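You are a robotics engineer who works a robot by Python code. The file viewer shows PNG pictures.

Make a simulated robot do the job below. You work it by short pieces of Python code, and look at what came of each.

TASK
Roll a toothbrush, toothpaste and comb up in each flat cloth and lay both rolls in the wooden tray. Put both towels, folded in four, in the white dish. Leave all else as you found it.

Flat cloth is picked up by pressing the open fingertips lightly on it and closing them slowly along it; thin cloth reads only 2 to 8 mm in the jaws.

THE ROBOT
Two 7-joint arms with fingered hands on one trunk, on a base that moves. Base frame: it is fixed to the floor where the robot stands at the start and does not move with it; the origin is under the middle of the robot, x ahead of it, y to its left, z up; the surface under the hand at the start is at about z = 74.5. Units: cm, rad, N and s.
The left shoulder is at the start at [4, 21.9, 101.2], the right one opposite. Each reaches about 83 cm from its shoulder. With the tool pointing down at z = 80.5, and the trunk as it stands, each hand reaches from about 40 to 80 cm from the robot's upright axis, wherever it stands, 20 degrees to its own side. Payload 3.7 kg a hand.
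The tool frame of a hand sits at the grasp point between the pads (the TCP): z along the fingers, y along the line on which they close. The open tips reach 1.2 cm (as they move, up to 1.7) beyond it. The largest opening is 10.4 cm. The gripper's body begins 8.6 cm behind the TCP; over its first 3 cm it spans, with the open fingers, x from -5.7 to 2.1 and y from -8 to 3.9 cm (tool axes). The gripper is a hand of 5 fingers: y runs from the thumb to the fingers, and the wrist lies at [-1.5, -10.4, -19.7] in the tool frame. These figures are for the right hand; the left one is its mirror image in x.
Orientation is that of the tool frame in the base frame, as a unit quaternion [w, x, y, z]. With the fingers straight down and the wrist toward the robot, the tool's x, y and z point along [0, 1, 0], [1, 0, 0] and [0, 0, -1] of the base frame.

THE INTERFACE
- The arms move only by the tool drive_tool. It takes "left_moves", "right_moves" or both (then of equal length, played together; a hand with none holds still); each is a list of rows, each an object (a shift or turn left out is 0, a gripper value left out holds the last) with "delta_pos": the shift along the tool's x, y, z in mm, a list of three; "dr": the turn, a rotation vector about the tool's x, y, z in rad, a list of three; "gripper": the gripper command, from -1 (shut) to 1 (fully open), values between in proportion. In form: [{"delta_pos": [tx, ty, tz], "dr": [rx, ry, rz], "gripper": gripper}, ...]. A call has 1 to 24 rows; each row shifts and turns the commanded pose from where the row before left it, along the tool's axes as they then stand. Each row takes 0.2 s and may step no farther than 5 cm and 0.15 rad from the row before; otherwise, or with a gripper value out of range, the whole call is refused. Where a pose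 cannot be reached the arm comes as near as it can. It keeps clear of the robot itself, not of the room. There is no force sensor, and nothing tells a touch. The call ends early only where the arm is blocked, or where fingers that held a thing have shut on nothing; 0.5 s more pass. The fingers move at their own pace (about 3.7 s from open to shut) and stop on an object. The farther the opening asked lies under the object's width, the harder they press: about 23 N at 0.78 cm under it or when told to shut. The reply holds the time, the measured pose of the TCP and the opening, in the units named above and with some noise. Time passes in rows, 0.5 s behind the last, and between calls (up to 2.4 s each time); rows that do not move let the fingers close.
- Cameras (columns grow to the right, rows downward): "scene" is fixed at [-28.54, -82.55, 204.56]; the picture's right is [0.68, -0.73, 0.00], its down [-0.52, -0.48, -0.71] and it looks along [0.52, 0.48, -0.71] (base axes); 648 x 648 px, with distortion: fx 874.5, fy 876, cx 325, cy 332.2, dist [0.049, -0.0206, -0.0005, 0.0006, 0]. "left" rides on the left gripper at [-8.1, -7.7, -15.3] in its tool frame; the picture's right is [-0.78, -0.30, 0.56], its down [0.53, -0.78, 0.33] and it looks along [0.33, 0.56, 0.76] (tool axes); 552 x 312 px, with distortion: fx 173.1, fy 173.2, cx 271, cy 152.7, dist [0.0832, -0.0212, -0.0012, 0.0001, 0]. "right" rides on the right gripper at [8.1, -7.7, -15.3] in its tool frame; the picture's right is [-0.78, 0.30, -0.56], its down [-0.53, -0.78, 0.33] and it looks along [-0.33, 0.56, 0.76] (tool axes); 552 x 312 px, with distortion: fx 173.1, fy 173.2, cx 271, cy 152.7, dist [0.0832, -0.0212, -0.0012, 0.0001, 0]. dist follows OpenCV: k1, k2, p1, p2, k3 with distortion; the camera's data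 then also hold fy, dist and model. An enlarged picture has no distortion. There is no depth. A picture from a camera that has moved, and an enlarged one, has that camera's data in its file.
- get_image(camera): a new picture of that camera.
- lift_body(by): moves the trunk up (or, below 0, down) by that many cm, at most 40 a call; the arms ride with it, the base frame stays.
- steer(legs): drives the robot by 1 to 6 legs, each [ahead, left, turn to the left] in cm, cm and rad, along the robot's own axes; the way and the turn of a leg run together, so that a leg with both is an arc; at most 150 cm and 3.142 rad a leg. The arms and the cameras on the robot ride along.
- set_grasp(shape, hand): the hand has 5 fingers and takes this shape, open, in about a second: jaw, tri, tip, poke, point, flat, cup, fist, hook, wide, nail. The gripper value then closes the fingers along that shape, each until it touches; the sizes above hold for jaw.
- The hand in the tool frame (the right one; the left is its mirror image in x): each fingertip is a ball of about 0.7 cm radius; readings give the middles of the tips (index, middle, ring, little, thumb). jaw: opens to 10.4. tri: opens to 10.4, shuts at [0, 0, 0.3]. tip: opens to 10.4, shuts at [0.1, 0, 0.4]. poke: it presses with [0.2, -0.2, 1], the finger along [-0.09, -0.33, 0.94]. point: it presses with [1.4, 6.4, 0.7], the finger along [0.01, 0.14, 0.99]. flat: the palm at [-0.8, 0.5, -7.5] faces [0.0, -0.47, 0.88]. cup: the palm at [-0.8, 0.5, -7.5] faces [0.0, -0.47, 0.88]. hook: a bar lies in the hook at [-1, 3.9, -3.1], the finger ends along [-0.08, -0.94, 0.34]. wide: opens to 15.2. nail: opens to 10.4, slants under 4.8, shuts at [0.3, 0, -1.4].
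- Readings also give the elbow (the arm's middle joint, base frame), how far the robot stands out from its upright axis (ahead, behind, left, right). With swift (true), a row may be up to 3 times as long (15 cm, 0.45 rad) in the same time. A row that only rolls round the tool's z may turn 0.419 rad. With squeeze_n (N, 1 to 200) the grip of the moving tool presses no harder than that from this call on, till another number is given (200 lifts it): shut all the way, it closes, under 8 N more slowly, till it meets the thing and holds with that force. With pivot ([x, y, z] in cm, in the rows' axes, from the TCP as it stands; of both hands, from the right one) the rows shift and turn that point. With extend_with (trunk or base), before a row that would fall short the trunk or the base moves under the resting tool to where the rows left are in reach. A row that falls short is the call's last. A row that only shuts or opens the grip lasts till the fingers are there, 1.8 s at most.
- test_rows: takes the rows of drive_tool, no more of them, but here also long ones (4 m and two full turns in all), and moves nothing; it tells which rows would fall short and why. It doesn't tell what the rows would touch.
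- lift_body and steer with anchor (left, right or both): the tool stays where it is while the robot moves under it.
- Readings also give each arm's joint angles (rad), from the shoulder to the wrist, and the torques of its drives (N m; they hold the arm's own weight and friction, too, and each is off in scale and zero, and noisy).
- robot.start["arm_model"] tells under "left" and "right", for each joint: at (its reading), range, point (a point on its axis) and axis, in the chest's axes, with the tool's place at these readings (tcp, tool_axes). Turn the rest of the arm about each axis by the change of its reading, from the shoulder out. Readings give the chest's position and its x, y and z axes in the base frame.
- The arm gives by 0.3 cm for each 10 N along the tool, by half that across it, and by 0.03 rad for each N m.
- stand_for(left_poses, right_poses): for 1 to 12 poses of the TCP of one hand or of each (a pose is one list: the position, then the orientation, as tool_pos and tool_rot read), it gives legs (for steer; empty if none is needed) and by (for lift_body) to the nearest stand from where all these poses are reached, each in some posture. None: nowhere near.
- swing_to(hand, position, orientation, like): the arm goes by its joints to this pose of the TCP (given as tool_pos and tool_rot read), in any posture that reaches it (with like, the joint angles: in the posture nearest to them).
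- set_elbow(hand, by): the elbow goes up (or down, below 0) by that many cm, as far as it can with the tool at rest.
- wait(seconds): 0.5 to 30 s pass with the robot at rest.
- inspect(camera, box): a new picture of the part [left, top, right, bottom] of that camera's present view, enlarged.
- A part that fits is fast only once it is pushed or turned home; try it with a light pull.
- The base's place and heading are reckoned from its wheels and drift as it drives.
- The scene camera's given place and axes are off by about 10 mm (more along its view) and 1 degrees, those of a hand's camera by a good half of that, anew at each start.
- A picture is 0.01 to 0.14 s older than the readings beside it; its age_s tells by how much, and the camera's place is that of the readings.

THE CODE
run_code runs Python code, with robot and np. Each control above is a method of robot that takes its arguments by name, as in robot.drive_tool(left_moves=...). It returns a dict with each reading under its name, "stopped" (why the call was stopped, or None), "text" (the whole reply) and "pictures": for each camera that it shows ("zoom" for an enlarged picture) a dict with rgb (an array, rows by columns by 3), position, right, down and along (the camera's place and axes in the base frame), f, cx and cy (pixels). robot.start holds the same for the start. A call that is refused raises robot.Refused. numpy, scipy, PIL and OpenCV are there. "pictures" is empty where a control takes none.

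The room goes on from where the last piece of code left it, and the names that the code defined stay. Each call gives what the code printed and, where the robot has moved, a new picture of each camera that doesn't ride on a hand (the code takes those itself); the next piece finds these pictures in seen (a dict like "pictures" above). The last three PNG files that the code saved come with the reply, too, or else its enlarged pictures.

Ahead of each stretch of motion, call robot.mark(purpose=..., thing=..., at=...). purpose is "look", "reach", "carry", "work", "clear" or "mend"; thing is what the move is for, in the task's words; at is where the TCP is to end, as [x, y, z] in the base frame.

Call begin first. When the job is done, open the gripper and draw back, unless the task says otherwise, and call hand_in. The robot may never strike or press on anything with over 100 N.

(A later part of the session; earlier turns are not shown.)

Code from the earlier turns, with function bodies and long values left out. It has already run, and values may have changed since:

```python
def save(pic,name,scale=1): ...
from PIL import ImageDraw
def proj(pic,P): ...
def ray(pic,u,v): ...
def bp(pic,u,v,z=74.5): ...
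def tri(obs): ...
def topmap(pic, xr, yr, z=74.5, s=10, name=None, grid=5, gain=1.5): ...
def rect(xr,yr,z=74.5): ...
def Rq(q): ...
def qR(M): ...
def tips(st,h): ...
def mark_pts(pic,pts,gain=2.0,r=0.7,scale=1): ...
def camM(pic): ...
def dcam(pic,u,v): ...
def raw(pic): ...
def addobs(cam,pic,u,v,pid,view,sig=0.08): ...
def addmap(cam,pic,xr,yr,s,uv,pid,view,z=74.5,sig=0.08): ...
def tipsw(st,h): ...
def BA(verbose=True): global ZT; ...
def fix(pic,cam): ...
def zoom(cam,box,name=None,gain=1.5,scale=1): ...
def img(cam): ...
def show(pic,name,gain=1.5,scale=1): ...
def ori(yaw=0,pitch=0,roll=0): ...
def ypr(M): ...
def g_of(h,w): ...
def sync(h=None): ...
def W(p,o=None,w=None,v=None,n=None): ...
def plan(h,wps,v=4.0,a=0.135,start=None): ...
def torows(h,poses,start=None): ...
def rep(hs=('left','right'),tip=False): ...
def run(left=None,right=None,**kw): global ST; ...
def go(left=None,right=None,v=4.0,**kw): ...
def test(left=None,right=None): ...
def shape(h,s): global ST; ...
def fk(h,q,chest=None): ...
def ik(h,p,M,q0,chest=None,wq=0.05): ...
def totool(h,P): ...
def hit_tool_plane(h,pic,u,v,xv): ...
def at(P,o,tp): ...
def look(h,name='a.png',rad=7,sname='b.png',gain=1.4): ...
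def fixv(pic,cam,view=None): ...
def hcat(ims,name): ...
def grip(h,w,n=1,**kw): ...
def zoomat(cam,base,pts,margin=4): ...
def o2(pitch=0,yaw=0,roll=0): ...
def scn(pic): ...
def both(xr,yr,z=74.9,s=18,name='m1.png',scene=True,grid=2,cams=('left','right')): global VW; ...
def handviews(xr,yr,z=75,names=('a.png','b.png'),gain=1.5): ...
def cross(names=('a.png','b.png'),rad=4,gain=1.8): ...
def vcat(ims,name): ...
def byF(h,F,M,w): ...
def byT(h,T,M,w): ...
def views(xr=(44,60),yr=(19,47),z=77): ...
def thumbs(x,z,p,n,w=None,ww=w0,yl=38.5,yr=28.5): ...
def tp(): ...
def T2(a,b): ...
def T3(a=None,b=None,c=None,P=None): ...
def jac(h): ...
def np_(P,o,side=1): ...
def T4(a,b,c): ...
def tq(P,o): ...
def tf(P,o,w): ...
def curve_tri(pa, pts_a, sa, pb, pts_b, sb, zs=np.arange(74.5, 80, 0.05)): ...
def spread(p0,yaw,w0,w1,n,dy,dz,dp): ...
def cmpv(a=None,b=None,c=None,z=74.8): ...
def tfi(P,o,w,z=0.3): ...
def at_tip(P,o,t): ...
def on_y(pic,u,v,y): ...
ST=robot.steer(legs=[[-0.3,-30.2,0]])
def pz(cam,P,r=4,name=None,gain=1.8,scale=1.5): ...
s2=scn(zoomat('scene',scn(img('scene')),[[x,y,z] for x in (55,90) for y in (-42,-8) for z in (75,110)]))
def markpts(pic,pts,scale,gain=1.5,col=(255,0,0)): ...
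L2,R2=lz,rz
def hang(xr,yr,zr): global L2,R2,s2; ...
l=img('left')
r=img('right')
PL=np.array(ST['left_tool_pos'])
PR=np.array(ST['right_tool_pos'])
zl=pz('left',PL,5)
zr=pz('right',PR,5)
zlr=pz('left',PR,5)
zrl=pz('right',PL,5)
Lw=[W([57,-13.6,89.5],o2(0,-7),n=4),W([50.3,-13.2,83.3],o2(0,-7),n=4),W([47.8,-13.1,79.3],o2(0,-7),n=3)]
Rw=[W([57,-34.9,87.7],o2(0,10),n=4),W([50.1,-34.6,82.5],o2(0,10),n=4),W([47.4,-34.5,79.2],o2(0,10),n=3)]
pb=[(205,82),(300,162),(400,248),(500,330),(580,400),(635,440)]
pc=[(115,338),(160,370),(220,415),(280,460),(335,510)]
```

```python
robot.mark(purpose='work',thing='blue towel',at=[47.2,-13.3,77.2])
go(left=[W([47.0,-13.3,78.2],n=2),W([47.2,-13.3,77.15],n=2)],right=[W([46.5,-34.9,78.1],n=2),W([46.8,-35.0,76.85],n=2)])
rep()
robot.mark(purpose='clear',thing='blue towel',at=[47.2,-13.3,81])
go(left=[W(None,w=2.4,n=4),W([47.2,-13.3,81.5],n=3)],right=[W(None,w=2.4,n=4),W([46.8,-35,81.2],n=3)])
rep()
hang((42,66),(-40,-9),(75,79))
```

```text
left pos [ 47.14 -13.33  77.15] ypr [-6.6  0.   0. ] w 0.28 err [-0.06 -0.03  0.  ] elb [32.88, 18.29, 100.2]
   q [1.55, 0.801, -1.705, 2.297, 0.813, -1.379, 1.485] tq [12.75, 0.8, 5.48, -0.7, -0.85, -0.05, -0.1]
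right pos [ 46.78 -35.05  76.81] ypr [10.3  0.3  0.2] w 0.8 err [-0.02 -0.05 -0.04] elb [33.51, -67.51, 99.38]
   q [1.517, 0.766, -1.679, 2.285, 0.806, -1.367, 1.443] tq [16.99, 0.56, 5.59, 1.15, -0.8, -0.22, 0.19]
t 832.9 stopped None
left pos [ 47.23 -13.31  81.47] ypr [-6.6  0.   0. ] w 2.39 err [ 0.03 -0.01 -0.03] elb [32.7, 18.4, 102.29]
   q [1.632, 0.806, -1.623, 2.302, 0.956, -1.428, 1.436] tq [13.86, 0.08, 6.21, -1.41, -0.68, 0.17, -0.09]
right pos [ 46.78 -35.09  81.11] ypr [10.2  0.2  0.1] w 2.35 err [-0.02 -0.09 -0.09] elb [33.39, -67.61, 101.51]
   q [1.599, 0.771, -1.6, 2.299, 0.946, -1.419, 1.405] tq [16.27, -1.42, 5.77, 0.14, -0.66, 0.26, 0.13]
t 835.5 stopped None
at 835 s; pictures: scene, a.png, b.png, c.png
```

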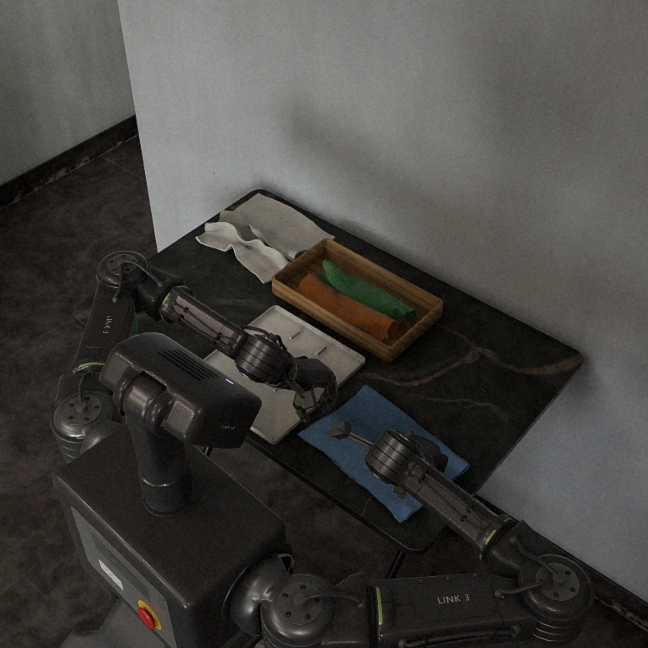

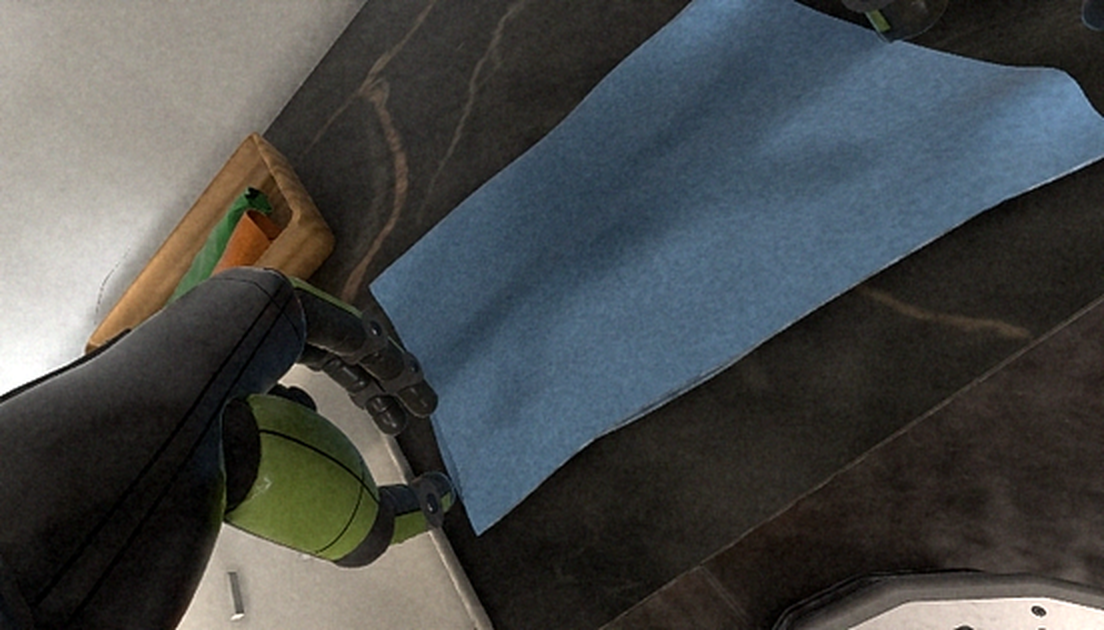

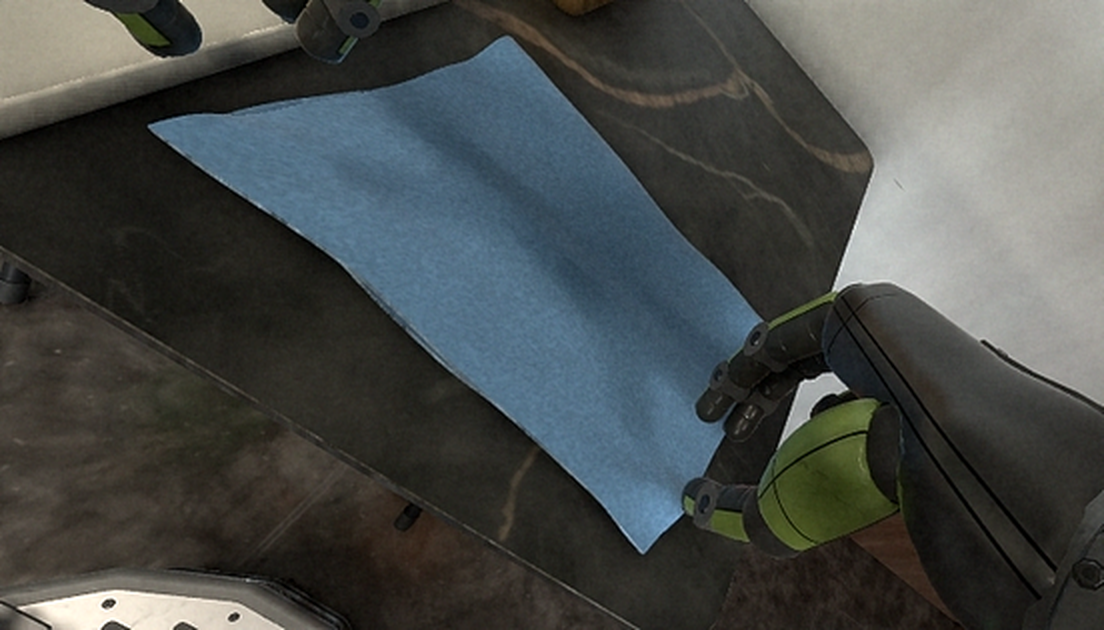

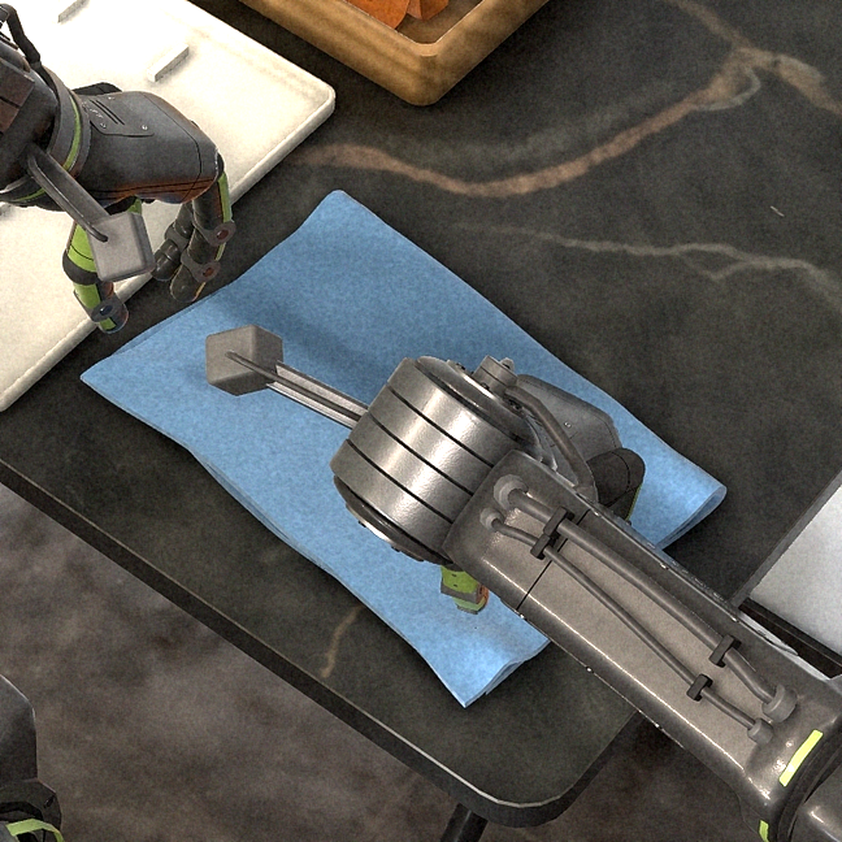

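```python
both((40,66),(-42,-8),z=75.6,s=17,name='a.png')
for nm,a,b,c in [('NL',(477,535),(149,126),(81,376)),('NR',None,(643,553),(466,707)),('FL',(370,288),(507,37),(336,191)),('FR',None,None,(726,492))]:
    print(nm); cmpv(a,b,c,75.7)
test([W([52,-20,84],o2(0,-45)),W([53,-24.5,77],o2(0,-92)),W([53,-24.5,93],o2(0,-92)),W([60,-10,94],o2(0,-45)),W([66,4,92],o2(0,0)),W([54,4,79],o2(-20,0))],None)
```

```text
NL
[('L', array([ 44.53, -11.53,  75.7 ])), ('R', array([ 44.58, -11.3 ,  75.7 ])), ('S', array([ 44.45, -10.99,  75.7 ]))]
NR
[('R', array([ 43.29, -36.69,  75.7 ])), ('S', array([ 42.68, -36.89,  75.7 ]))]
FL
[('L', array([ 63.08, -12.77,  75.7 ])), ('R', array([ 62.74, -12.13,  75.7 ])), ('S', array([ 62.31, -12.19,  75.7 ]))]
FR
[('S', array([ 60.53, -38.42,  75.7 ]))]
every row is in reach
left fingertips at the last pose, as now bent (base frame): [[55.9, 3.1, 79.2], [55.9, 4.9, 79.2], [51.4, 6.5, 84.0], [51.1, 7.6, 84.5], [52.2, 4.0, 78.0]]
at 835 s; pictures: scene, a.png
```

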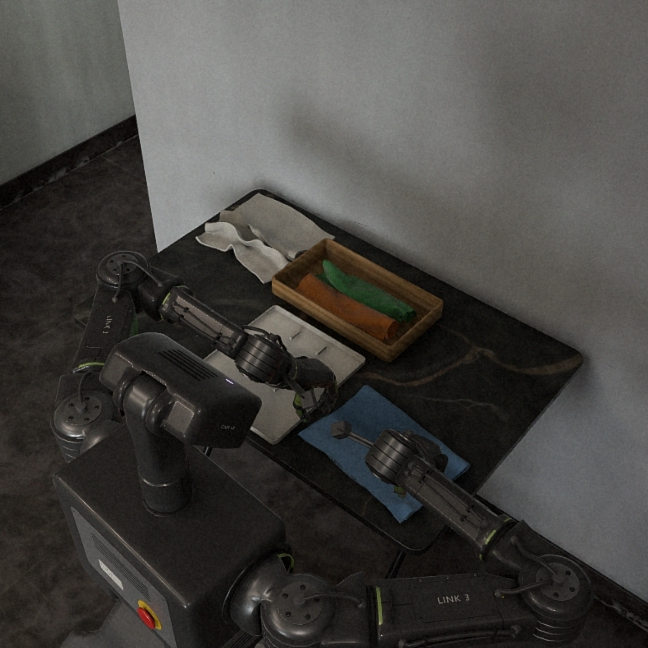

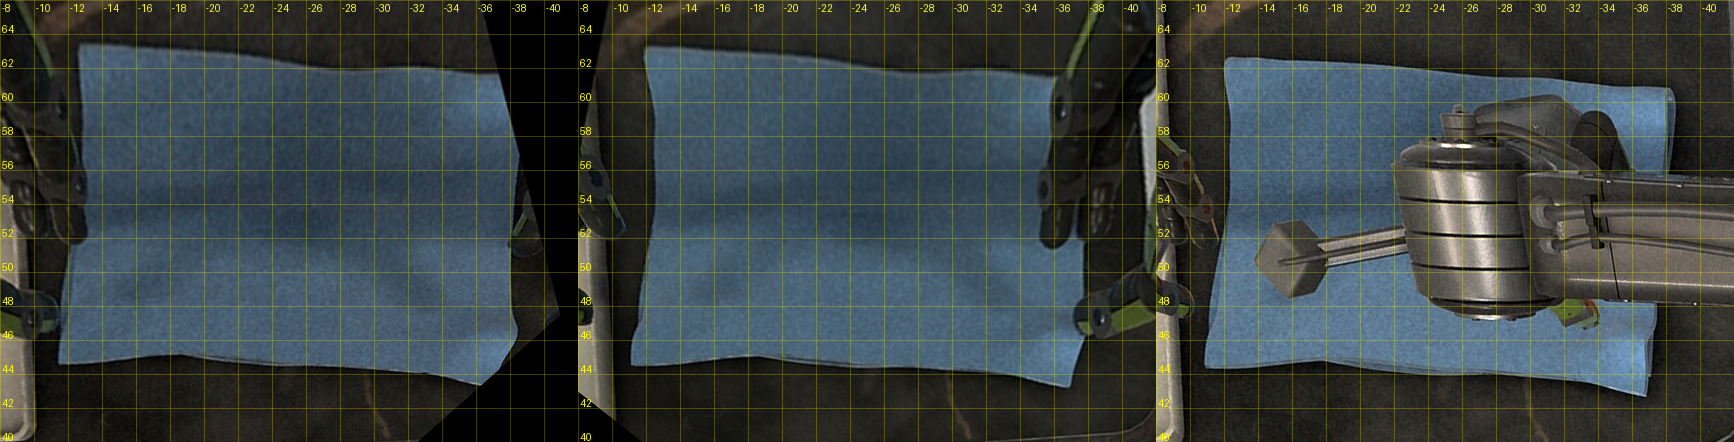

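```python
Lw=[W([49.5,-16,84],o2(0,-40),w=8.5),W([53.2,-25.3,80],o2(0,-93.5))]
Rw=[W([46.5,-39,85],o2(0,16),n=4),W([46,-43,88],o2(0,25),n=5)]
test(Lw,Rw)
robot.mark(purpose='reach',thing='blue towel',at=[53.2,-25.3,80])
go(left=Lw,right=Rw); rep(tip=True)
hang((42,66),(-40,-9),(75,79))
```

```text
every row is in reach
left fingertips at the last pose, as now bent (base frame): [[52.2, -27.2, 79.6], [54.0, -27.3, 79.6], [55.8, -24.8, 85.6], [56.9, -24.7, 86.2], [53.4, -23.3, 79.7]]
right fingertips at the last pose, as now bent (base frame): [[47.4, -41.5, 87.5], [48.1, -43.1, 87.5], [46.4, -45.6, 93.4], [46.8, -46.7, 94.1], [44.2, -43.9, 87.6]]
left pos [ 53.26 -25.31  79.99] ypr [-93.2   0.1  -0.1] w 8.5 err [ 0.06 -0.01 -0.01] elb [38.6, 9.3, 99.01]
   q [1.497, 0.463, -1.499, 1.501, 1.892, -1.079, -0.682] tq [17.32, 0.51, 7.35, -0.64, 0.46, 0.48, -0.05]
   tips [[-0.89, 4.94, 0.36], [0.89, 4.87, 0.39], [2.47, -0.67, -5.59], [3.61, -0.85, -6.25], [-0.09, -5.09, 0.27]]
right pos [ 46.03 -43.14  87.93] ypr [25.1 -0.2  0.1] w 2.35 err [ 0.03 -0.14 -0.07] elb [24.0, -74.9, 103.59]
   q [1.737, 1.143, -1.489, 2.304, 1.332, -1.216, 0.791] tq [13.09, -2.09, 5.64, -0.74, -0.51, 0.72, 0.19]
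   tips [[0.8, 1.87, 0.4], [-0.81, 1.92, 0.37], [-2.51, -0.75, -5.49], [-3.58, -0.86, -6.21], [-0.01, -1.98, 0.29]]
t 838.9 stopped None
at 839 s; pictures: scene, a.png, b.png, c.png
```

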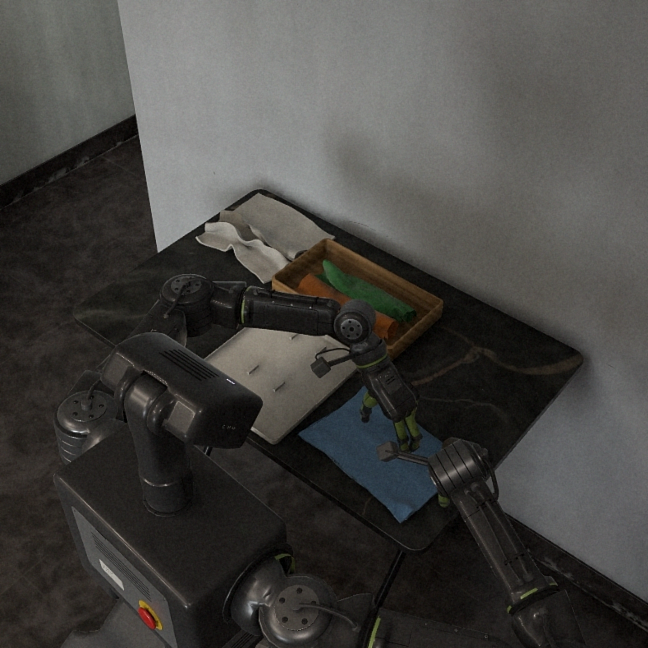

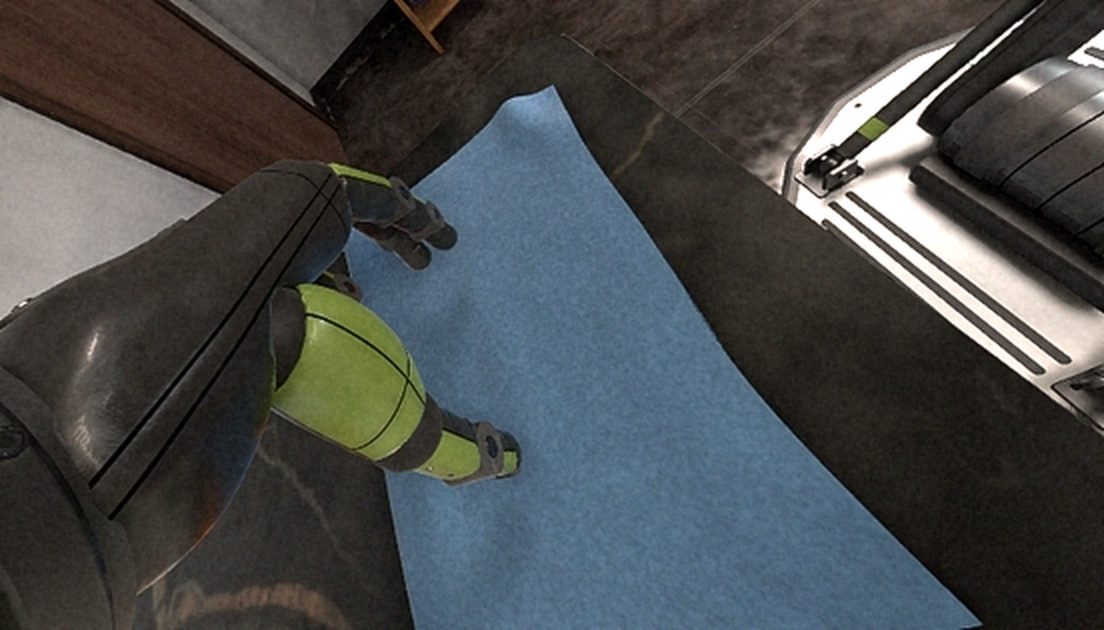

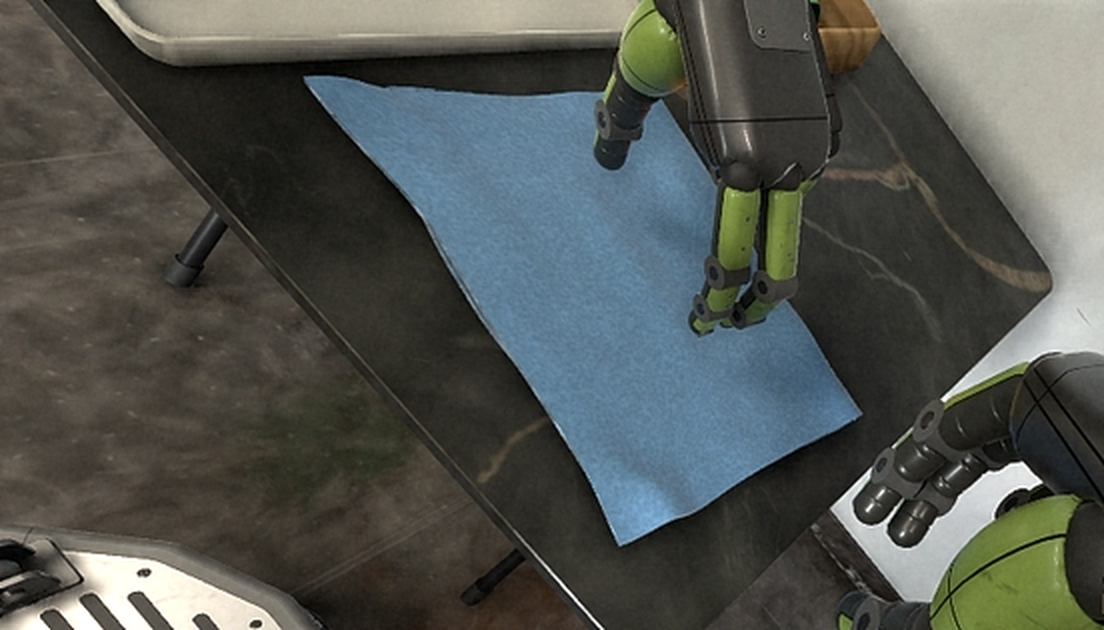

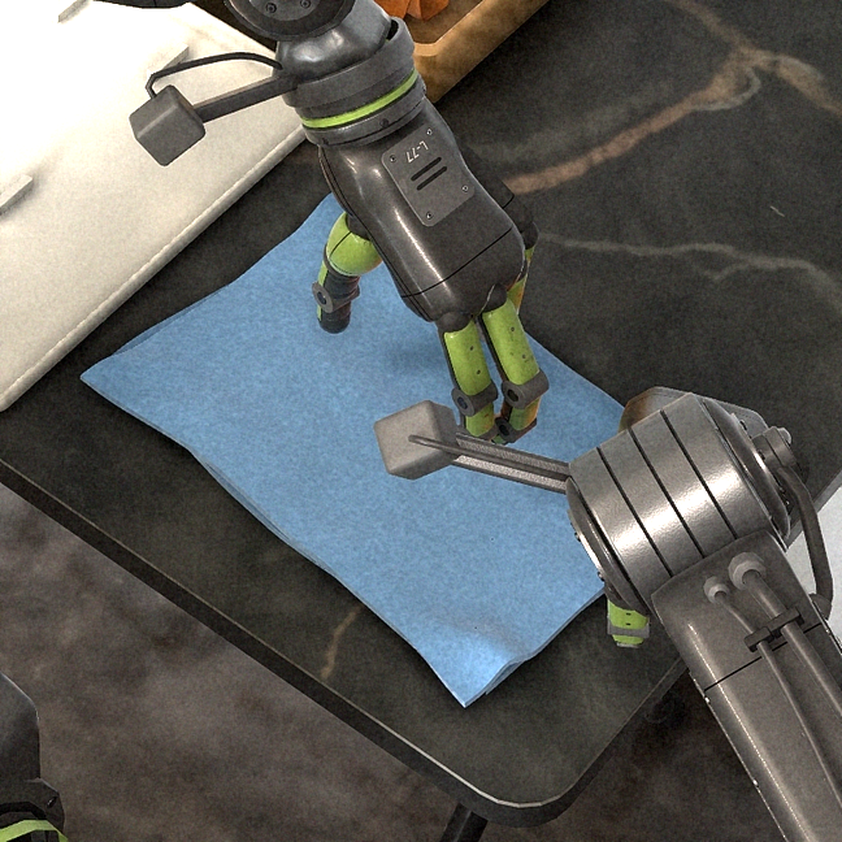

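```python
tp=tips(ST,'left'); print(tp.round(2))
print('thumb',T3(None,(610,155),(334,320)), bp(s2,334/1.3,320/1.3,tp[4,2]).round(2), bp(R2,305,77.5,tp[4,2]).round(2))
ims=[]
for pic in (fixv(img('left'),'left'),fixv(R2,'right'),s2):
    I=topmap(pic,(40,66),(-42,-8),75.7,17,grid=2,gain=1.5); d=ImageDraw.Draw(I)
    for p in tp[[0,1,4]]:
        u=(-8-p[1])*17; v=(66-p[0])*17; d.ellipse([u-4,v-4,u+4,v+4],outline=(255,0,0))
    ims.append(I)
hcat(ims,'a.png')
```

```text
[[ 52.09 -30.19  79.62]
 [ 53.88 -30.22  79.59]
 [ 55.77 -24.79  85.58]
 [ 56.92 -24.68  86.23]
 [ 53.45 -20.22  79.73]]
thumb (array([ 53.86, -19.41,  78.87]), array([0.21, 0.21])) [ 53.06 -19.8   79.73] [ 53.41 -20.13  79.73]
at 839 s; pictures: a.png
```

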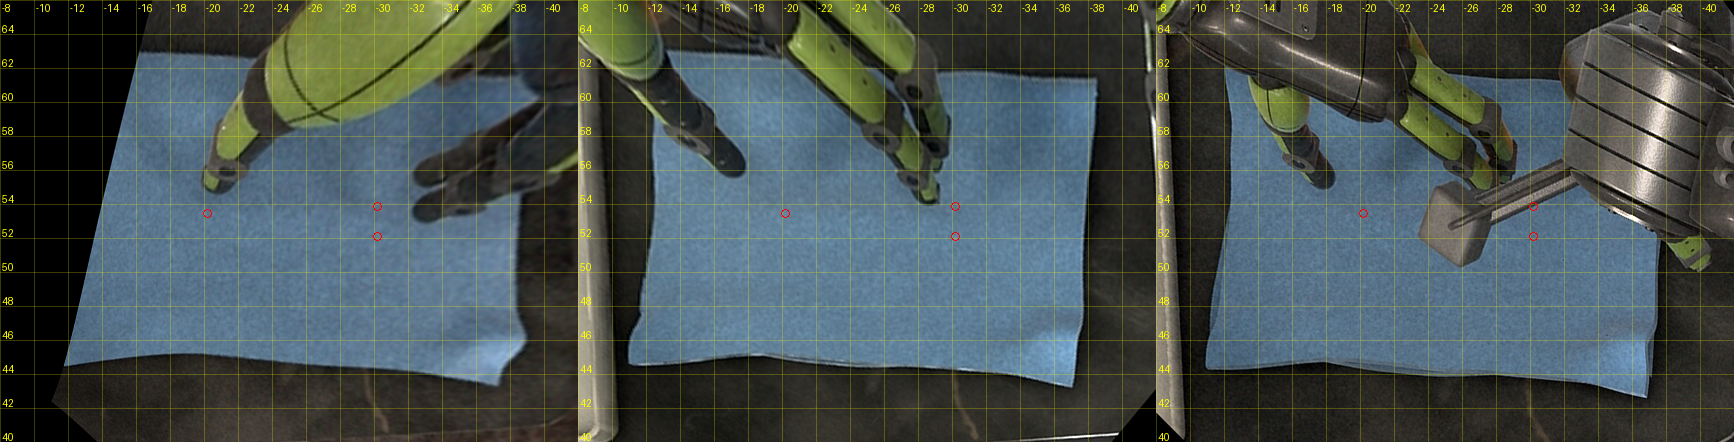

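```python
robot.mark(purpose='reach',thing='blue towel',at=[53.3,-25.75,76.3])
go(left=[W([53.3,-25.75,77.3],n=2),W([53.3,-25.75,76.3],n=2)]); rep(('left',),tip=True)
```

```text
left pos [ 53.41 -25.75  76.57] ypr [-93.6  -0.3   0. ] w 8.45 err [0.11 0.   0.27] elb [38.61, 8.81, 96.91]
   q [1.428, 0.445, -1.508, 1.471, 1.855, -1.037, -0.726] tq [14.91, -0.46, 5.26, -0.46, 0.01, 0.19, -0.13]
   tips [[-0.89, 4.94, 0.36], [0.89, 4.87, 0.39], [2.47, -0.67, -5.59], [3.61, -0.85, -6.25], [-0.09, -5.09, 0.27]]
t 840.2 stopped None
at 840 s; pictures: scene
```

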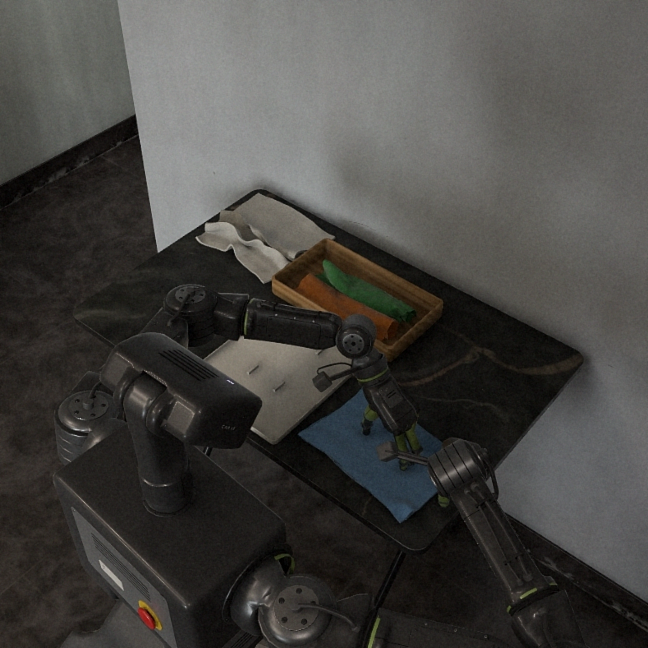

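```python
robot.mark(purpose='work',thing='blue towel',at=[53.3,-25.75,76.3])
go(left=[W(None,w=w,n=2) for w in (7.5,6.5,5.5,4.5)],squeeze_n=11); rep(('left',),tip=True)
hang((42,64),(-38,-11),(75,79))
```

```text
left pos [ 53.39 -25.84  76.55] ypr [-93.6  -0.3   0. ] w 3.34 err [ 0.09 -0.09  0.25] elb [38.6, 8.68, 97.01]
   q [1.429, 0.443, -1.51, 1.473, 1.855, -1.037, -0.723] tq [15.54, 0.43, 4.8, -0.42, -0.06, -0.12, -0.1]
   tips [[-0.79, 2.36, 0.41], [0.93, 2.33, 0.31], [2.54, -0.72, -6.27], [3.59, -0.9, -6.7], [-0.01, -1.88, 0.22]]
t 843.5 stopped None
at 843 s; pictures: scene, a.png, b.png, c.png
```

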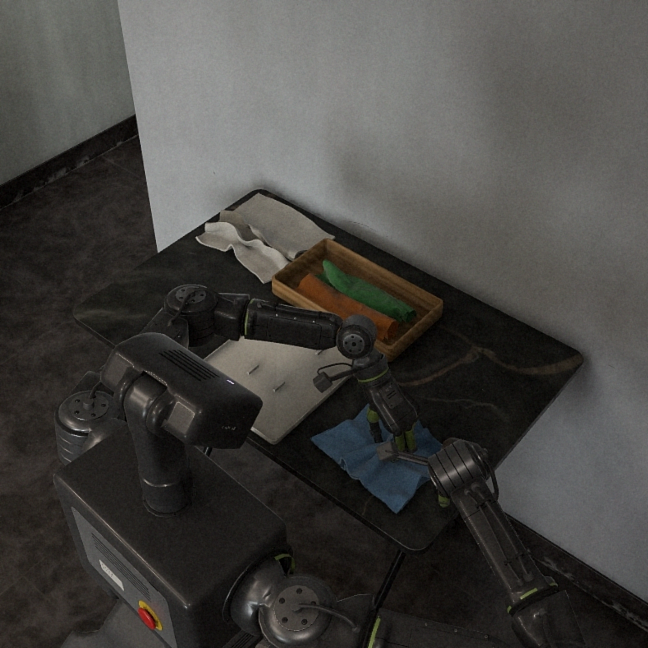

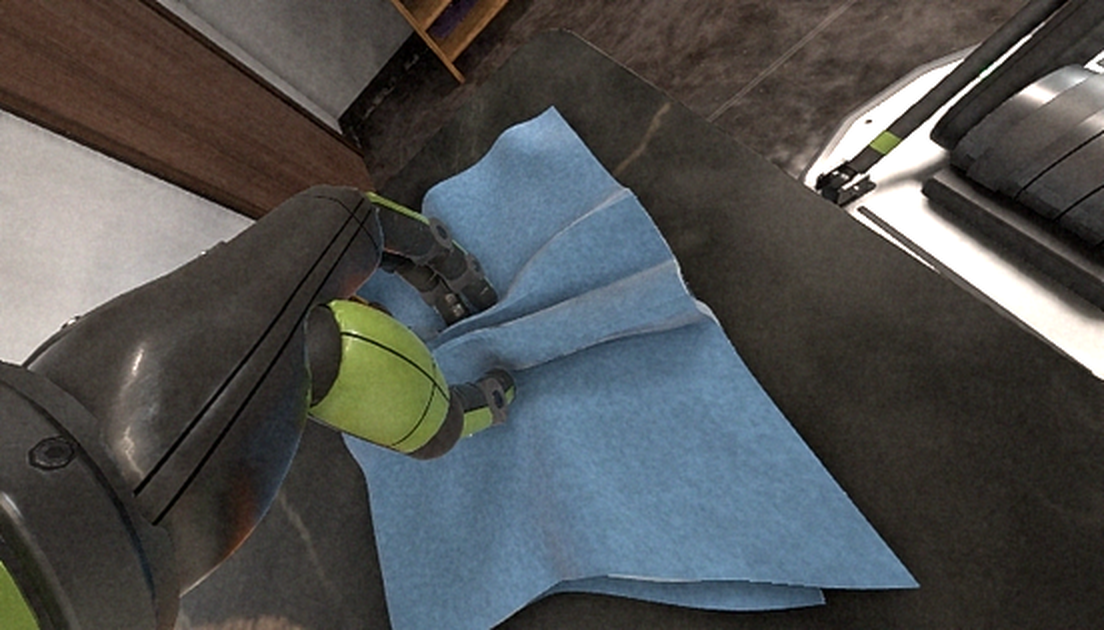

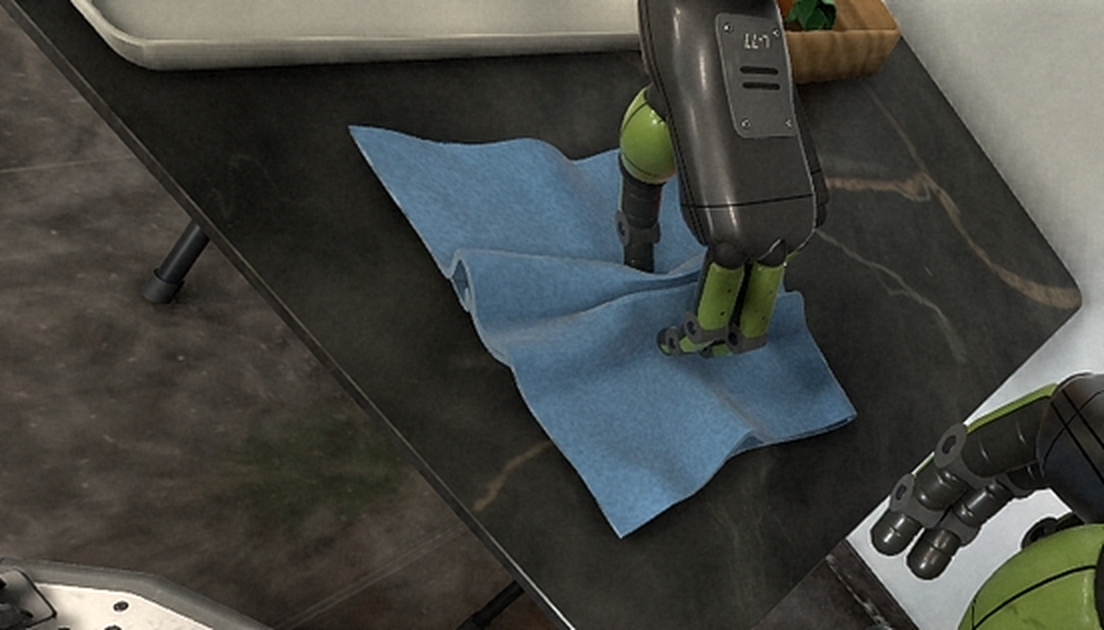

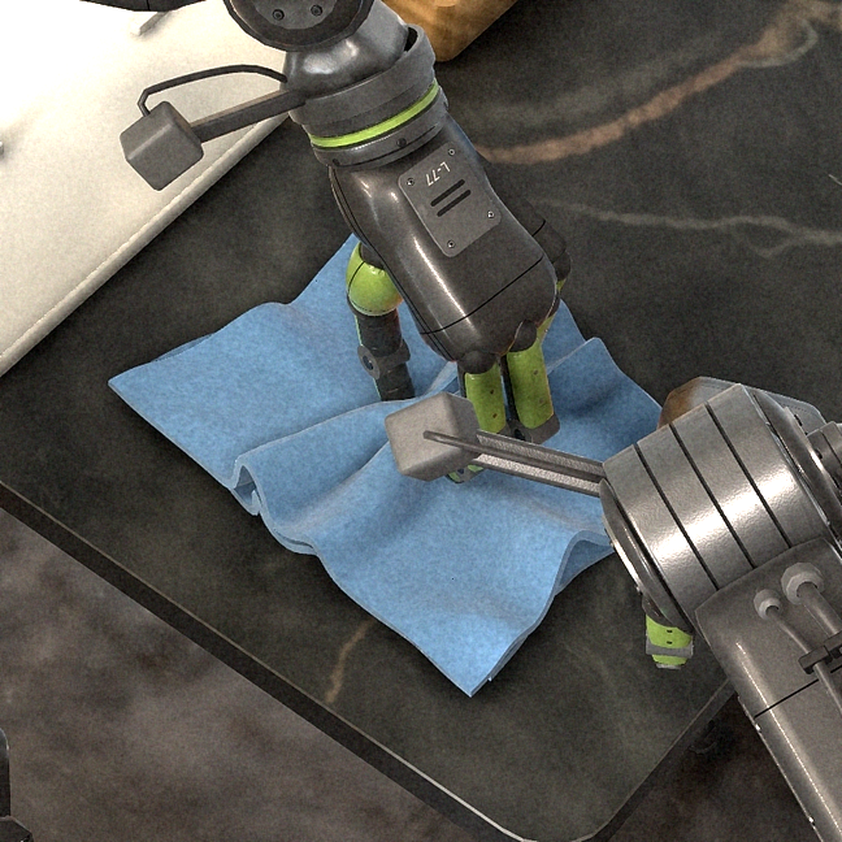

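```python
robot.mark(purpose='mend',thing='blue towel',at=[53.3,-25.75,76.35])
go(left=[W([53.3,-25.75,76.35],w=w,n=2) for w in (5,6.3,7.6,8.7)]); rep(('left',),tip=True)
hang((42,64),(-38,-11),(75,79))
test([W([57,-25.6,80],o2(0,-93.5)),W([59.8,-25.4,76.3],o2(0,-93.5)),W([59.8,-25.4,91],o2(0,-93.5))],[W([46,-34,84],o2(0,60)),W([46.6,-24.6,75.9],o2(0,86.5)),W([46.6,-24.6,90.6],o2(0,86.5))])
```

```text
left pos [ 53.37 -25.83  76.64] ypr [-93.7  -0.3   0. ] w 8.36 err [ 0.07 -0.08  0.29] elb [38.6, 8.68, 97.01]
   q [1.429, 0.445, -1.508, 1.473, 1.855, -1.038, -0.723] tq [15.12, -0.19, 4.48, -0.74, -0.08, -0.01, -0.08]
   tips [[-0.79, 4.56, 0.53], [0.96, 4.35, 0.37], [2.49, -0.65, -5.79], [3.66, -0.83, -6.37], [-0.05, -4.12, 0.52]]
t 848.0 stopped None
every row is in reach
left fingertips at the last pose, as now bent (base frame): [[58.8, -29.9, 90.5], [60.5, -29.7, 90.6], [62.4, -24.8, 97.1], [63.5, -24.8, 97.7], [60.1, -21.4, 90.6]]
right fingertips at the last pose, as now bent (base frame): [[45.9, -22.7, 90.1], [47.5, -22.8, 90.1], [49.0, -25.5, 96.0], [50.1, -25.7, 96.7], [46.4, -26.6, 90.2]]
at 848 s; pictures: scene, a.png, b.png, c.png
```

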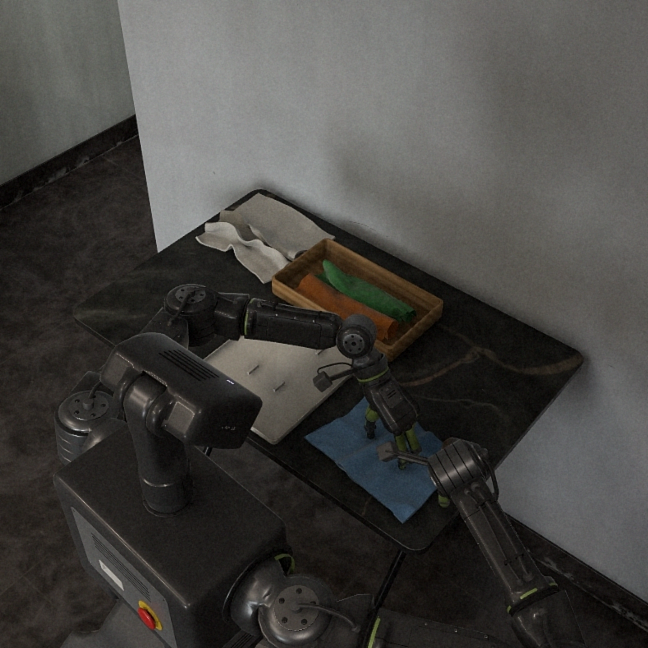

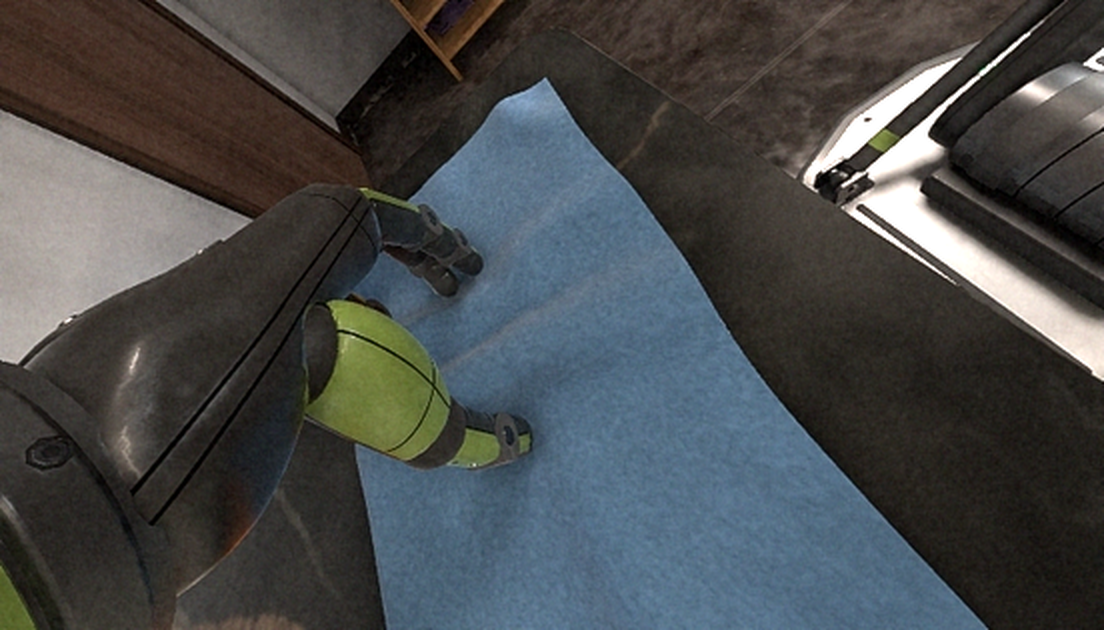

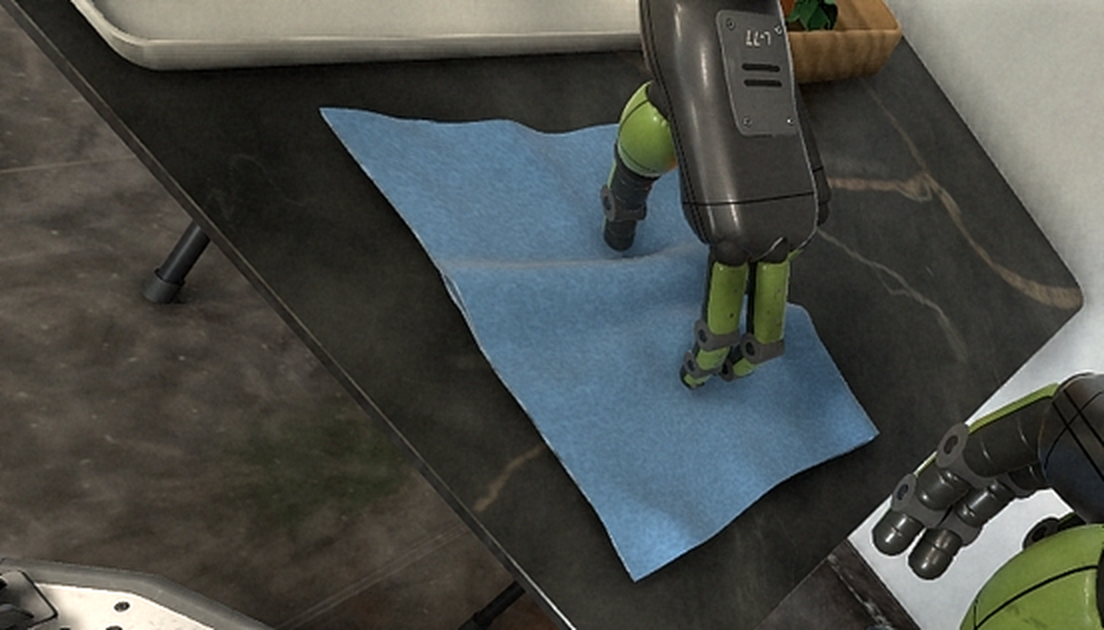

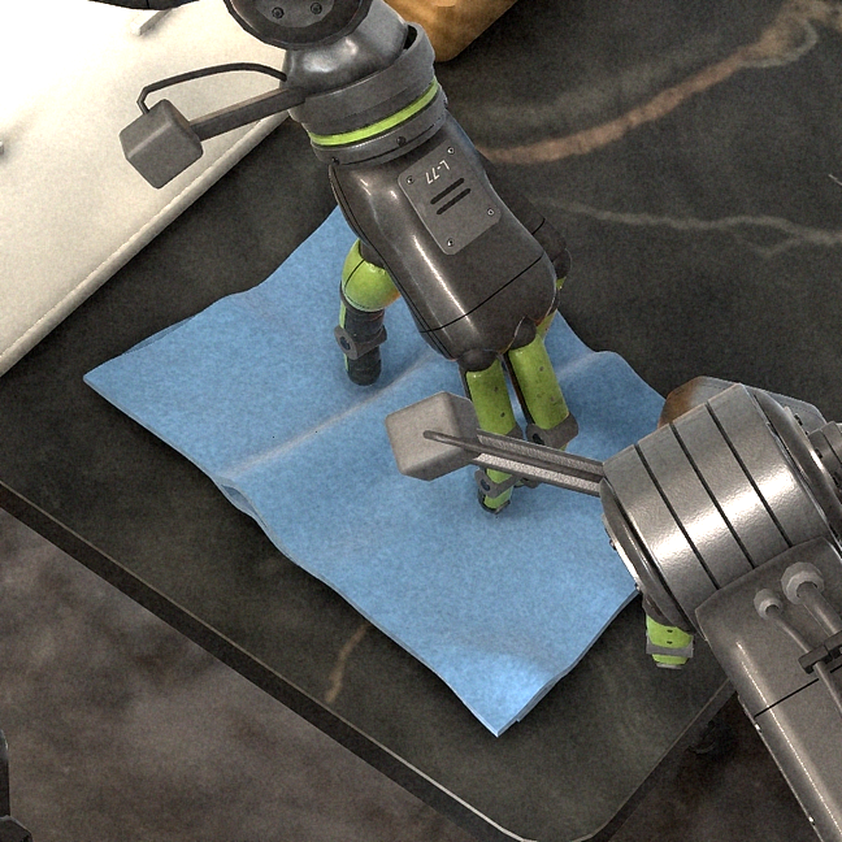

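```python
go(left=[W([53.3,-25.75,76.4],w=9.8,n=3)]); print(ST['left_fingertips'])
robot.mark(purpose='reach',thing='blue towel',at=[59.6,-25.4,79.5])
Lw=[W([53.3,-25.75,78.6],n=2),W([56,-25.6,80],o2(0,-93.5),w=4.6,n=2),W([59.6,-25.4,79.8],o2(0,-93.5),n=6)]
Rw=[W([46,-40,87],o2(0,38),w=4.6,n=2),W([46.2,-33,84.5],o2(0,62),n=3),W([46.8,-24.7,79.5],o2(0,86.5),n=5)]
go(left=Lw,right=Rw); rep(tip=True)
hang((42,64),(-38,-11),(75,79))
```

```text
[[-0.84, 5.06, 0.56], [0.83, 4.98, 0.46], [2.54, -0.78, -5.86], [3.63, -0.71, -6.54], [0.05, -4.8, 0.35]]
STOPPED stopped in row 7 (left hand): the held thing left the tool; the commanded pose is now the measured one
t: 851.7
left_tool_pos: [57.74, -25.46, 79.99]
left_tool_rot: [0.001, 0.999, -0.032, -0.002]
left_grip_width: 4.5
left_shape: tri
left_fingertips: [[-0.77, 2.88, 0.42], [0.96, 2.86, 0.45], [2.44, -0.69, -5.72], [3.64, -0.75, -6.16], [0.05, -2.9, 0.3]]
left_joint angles: [1.485, 0.361, -1.463, 1.25, 1.937, -1.157, -0.841]
left_joint torques: [18.84, 0.58, 6.86, -0.24, 0.47, 0.44, -0.07]
left_elbow:
left pos [ 57.74 -25.46  79.99] ypr [-93.7  -0.1  -0.2] w 4.5 err [0. 0. 0.] elb [39.6, 6.3, 98.7]
   q [1.485, 0.361, -1.463, 1.25, 1.937, -1.157, -0.841] tq [18.84, 0.58, 6.86, -0.24, 0.47, 0.44, -0.07]
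   tips [[-0.77, 2.88, 0.42], [0.96, 2.86, 0.45], [2.44, -0.69, -5.72], [3.64, -0.75, -6.16], [0.05, -2.9, 0.3]]
right pos [ 46.26 -31.17  83.5 ] ypr [66.8  0.1 -0. ] w 4.51 err [0. 0. 0.] elb [32.61, -68.5, 101.79]
   q [1.595, 0.81, -1.52, 2.073, 1.546, -0.983, 0.117] tq [17.24, -0.34, 6.68, 0.37, -0.15, 1.12, 0.21]
   tips [[0.79, 2.95, 0.48], [-0.95, 2.99, 0.47], [-2.51, -0.75, -5.49], [-3.58, -0.86, -6.21], [0.04, -3.06, 0.25]]
t 851.7 stopped stopped in row 7 (left hand): the held thing left the tool; the commanded pose is now the measured one
at 852 s; pictures: scene, a.png, b.png, c.png
```

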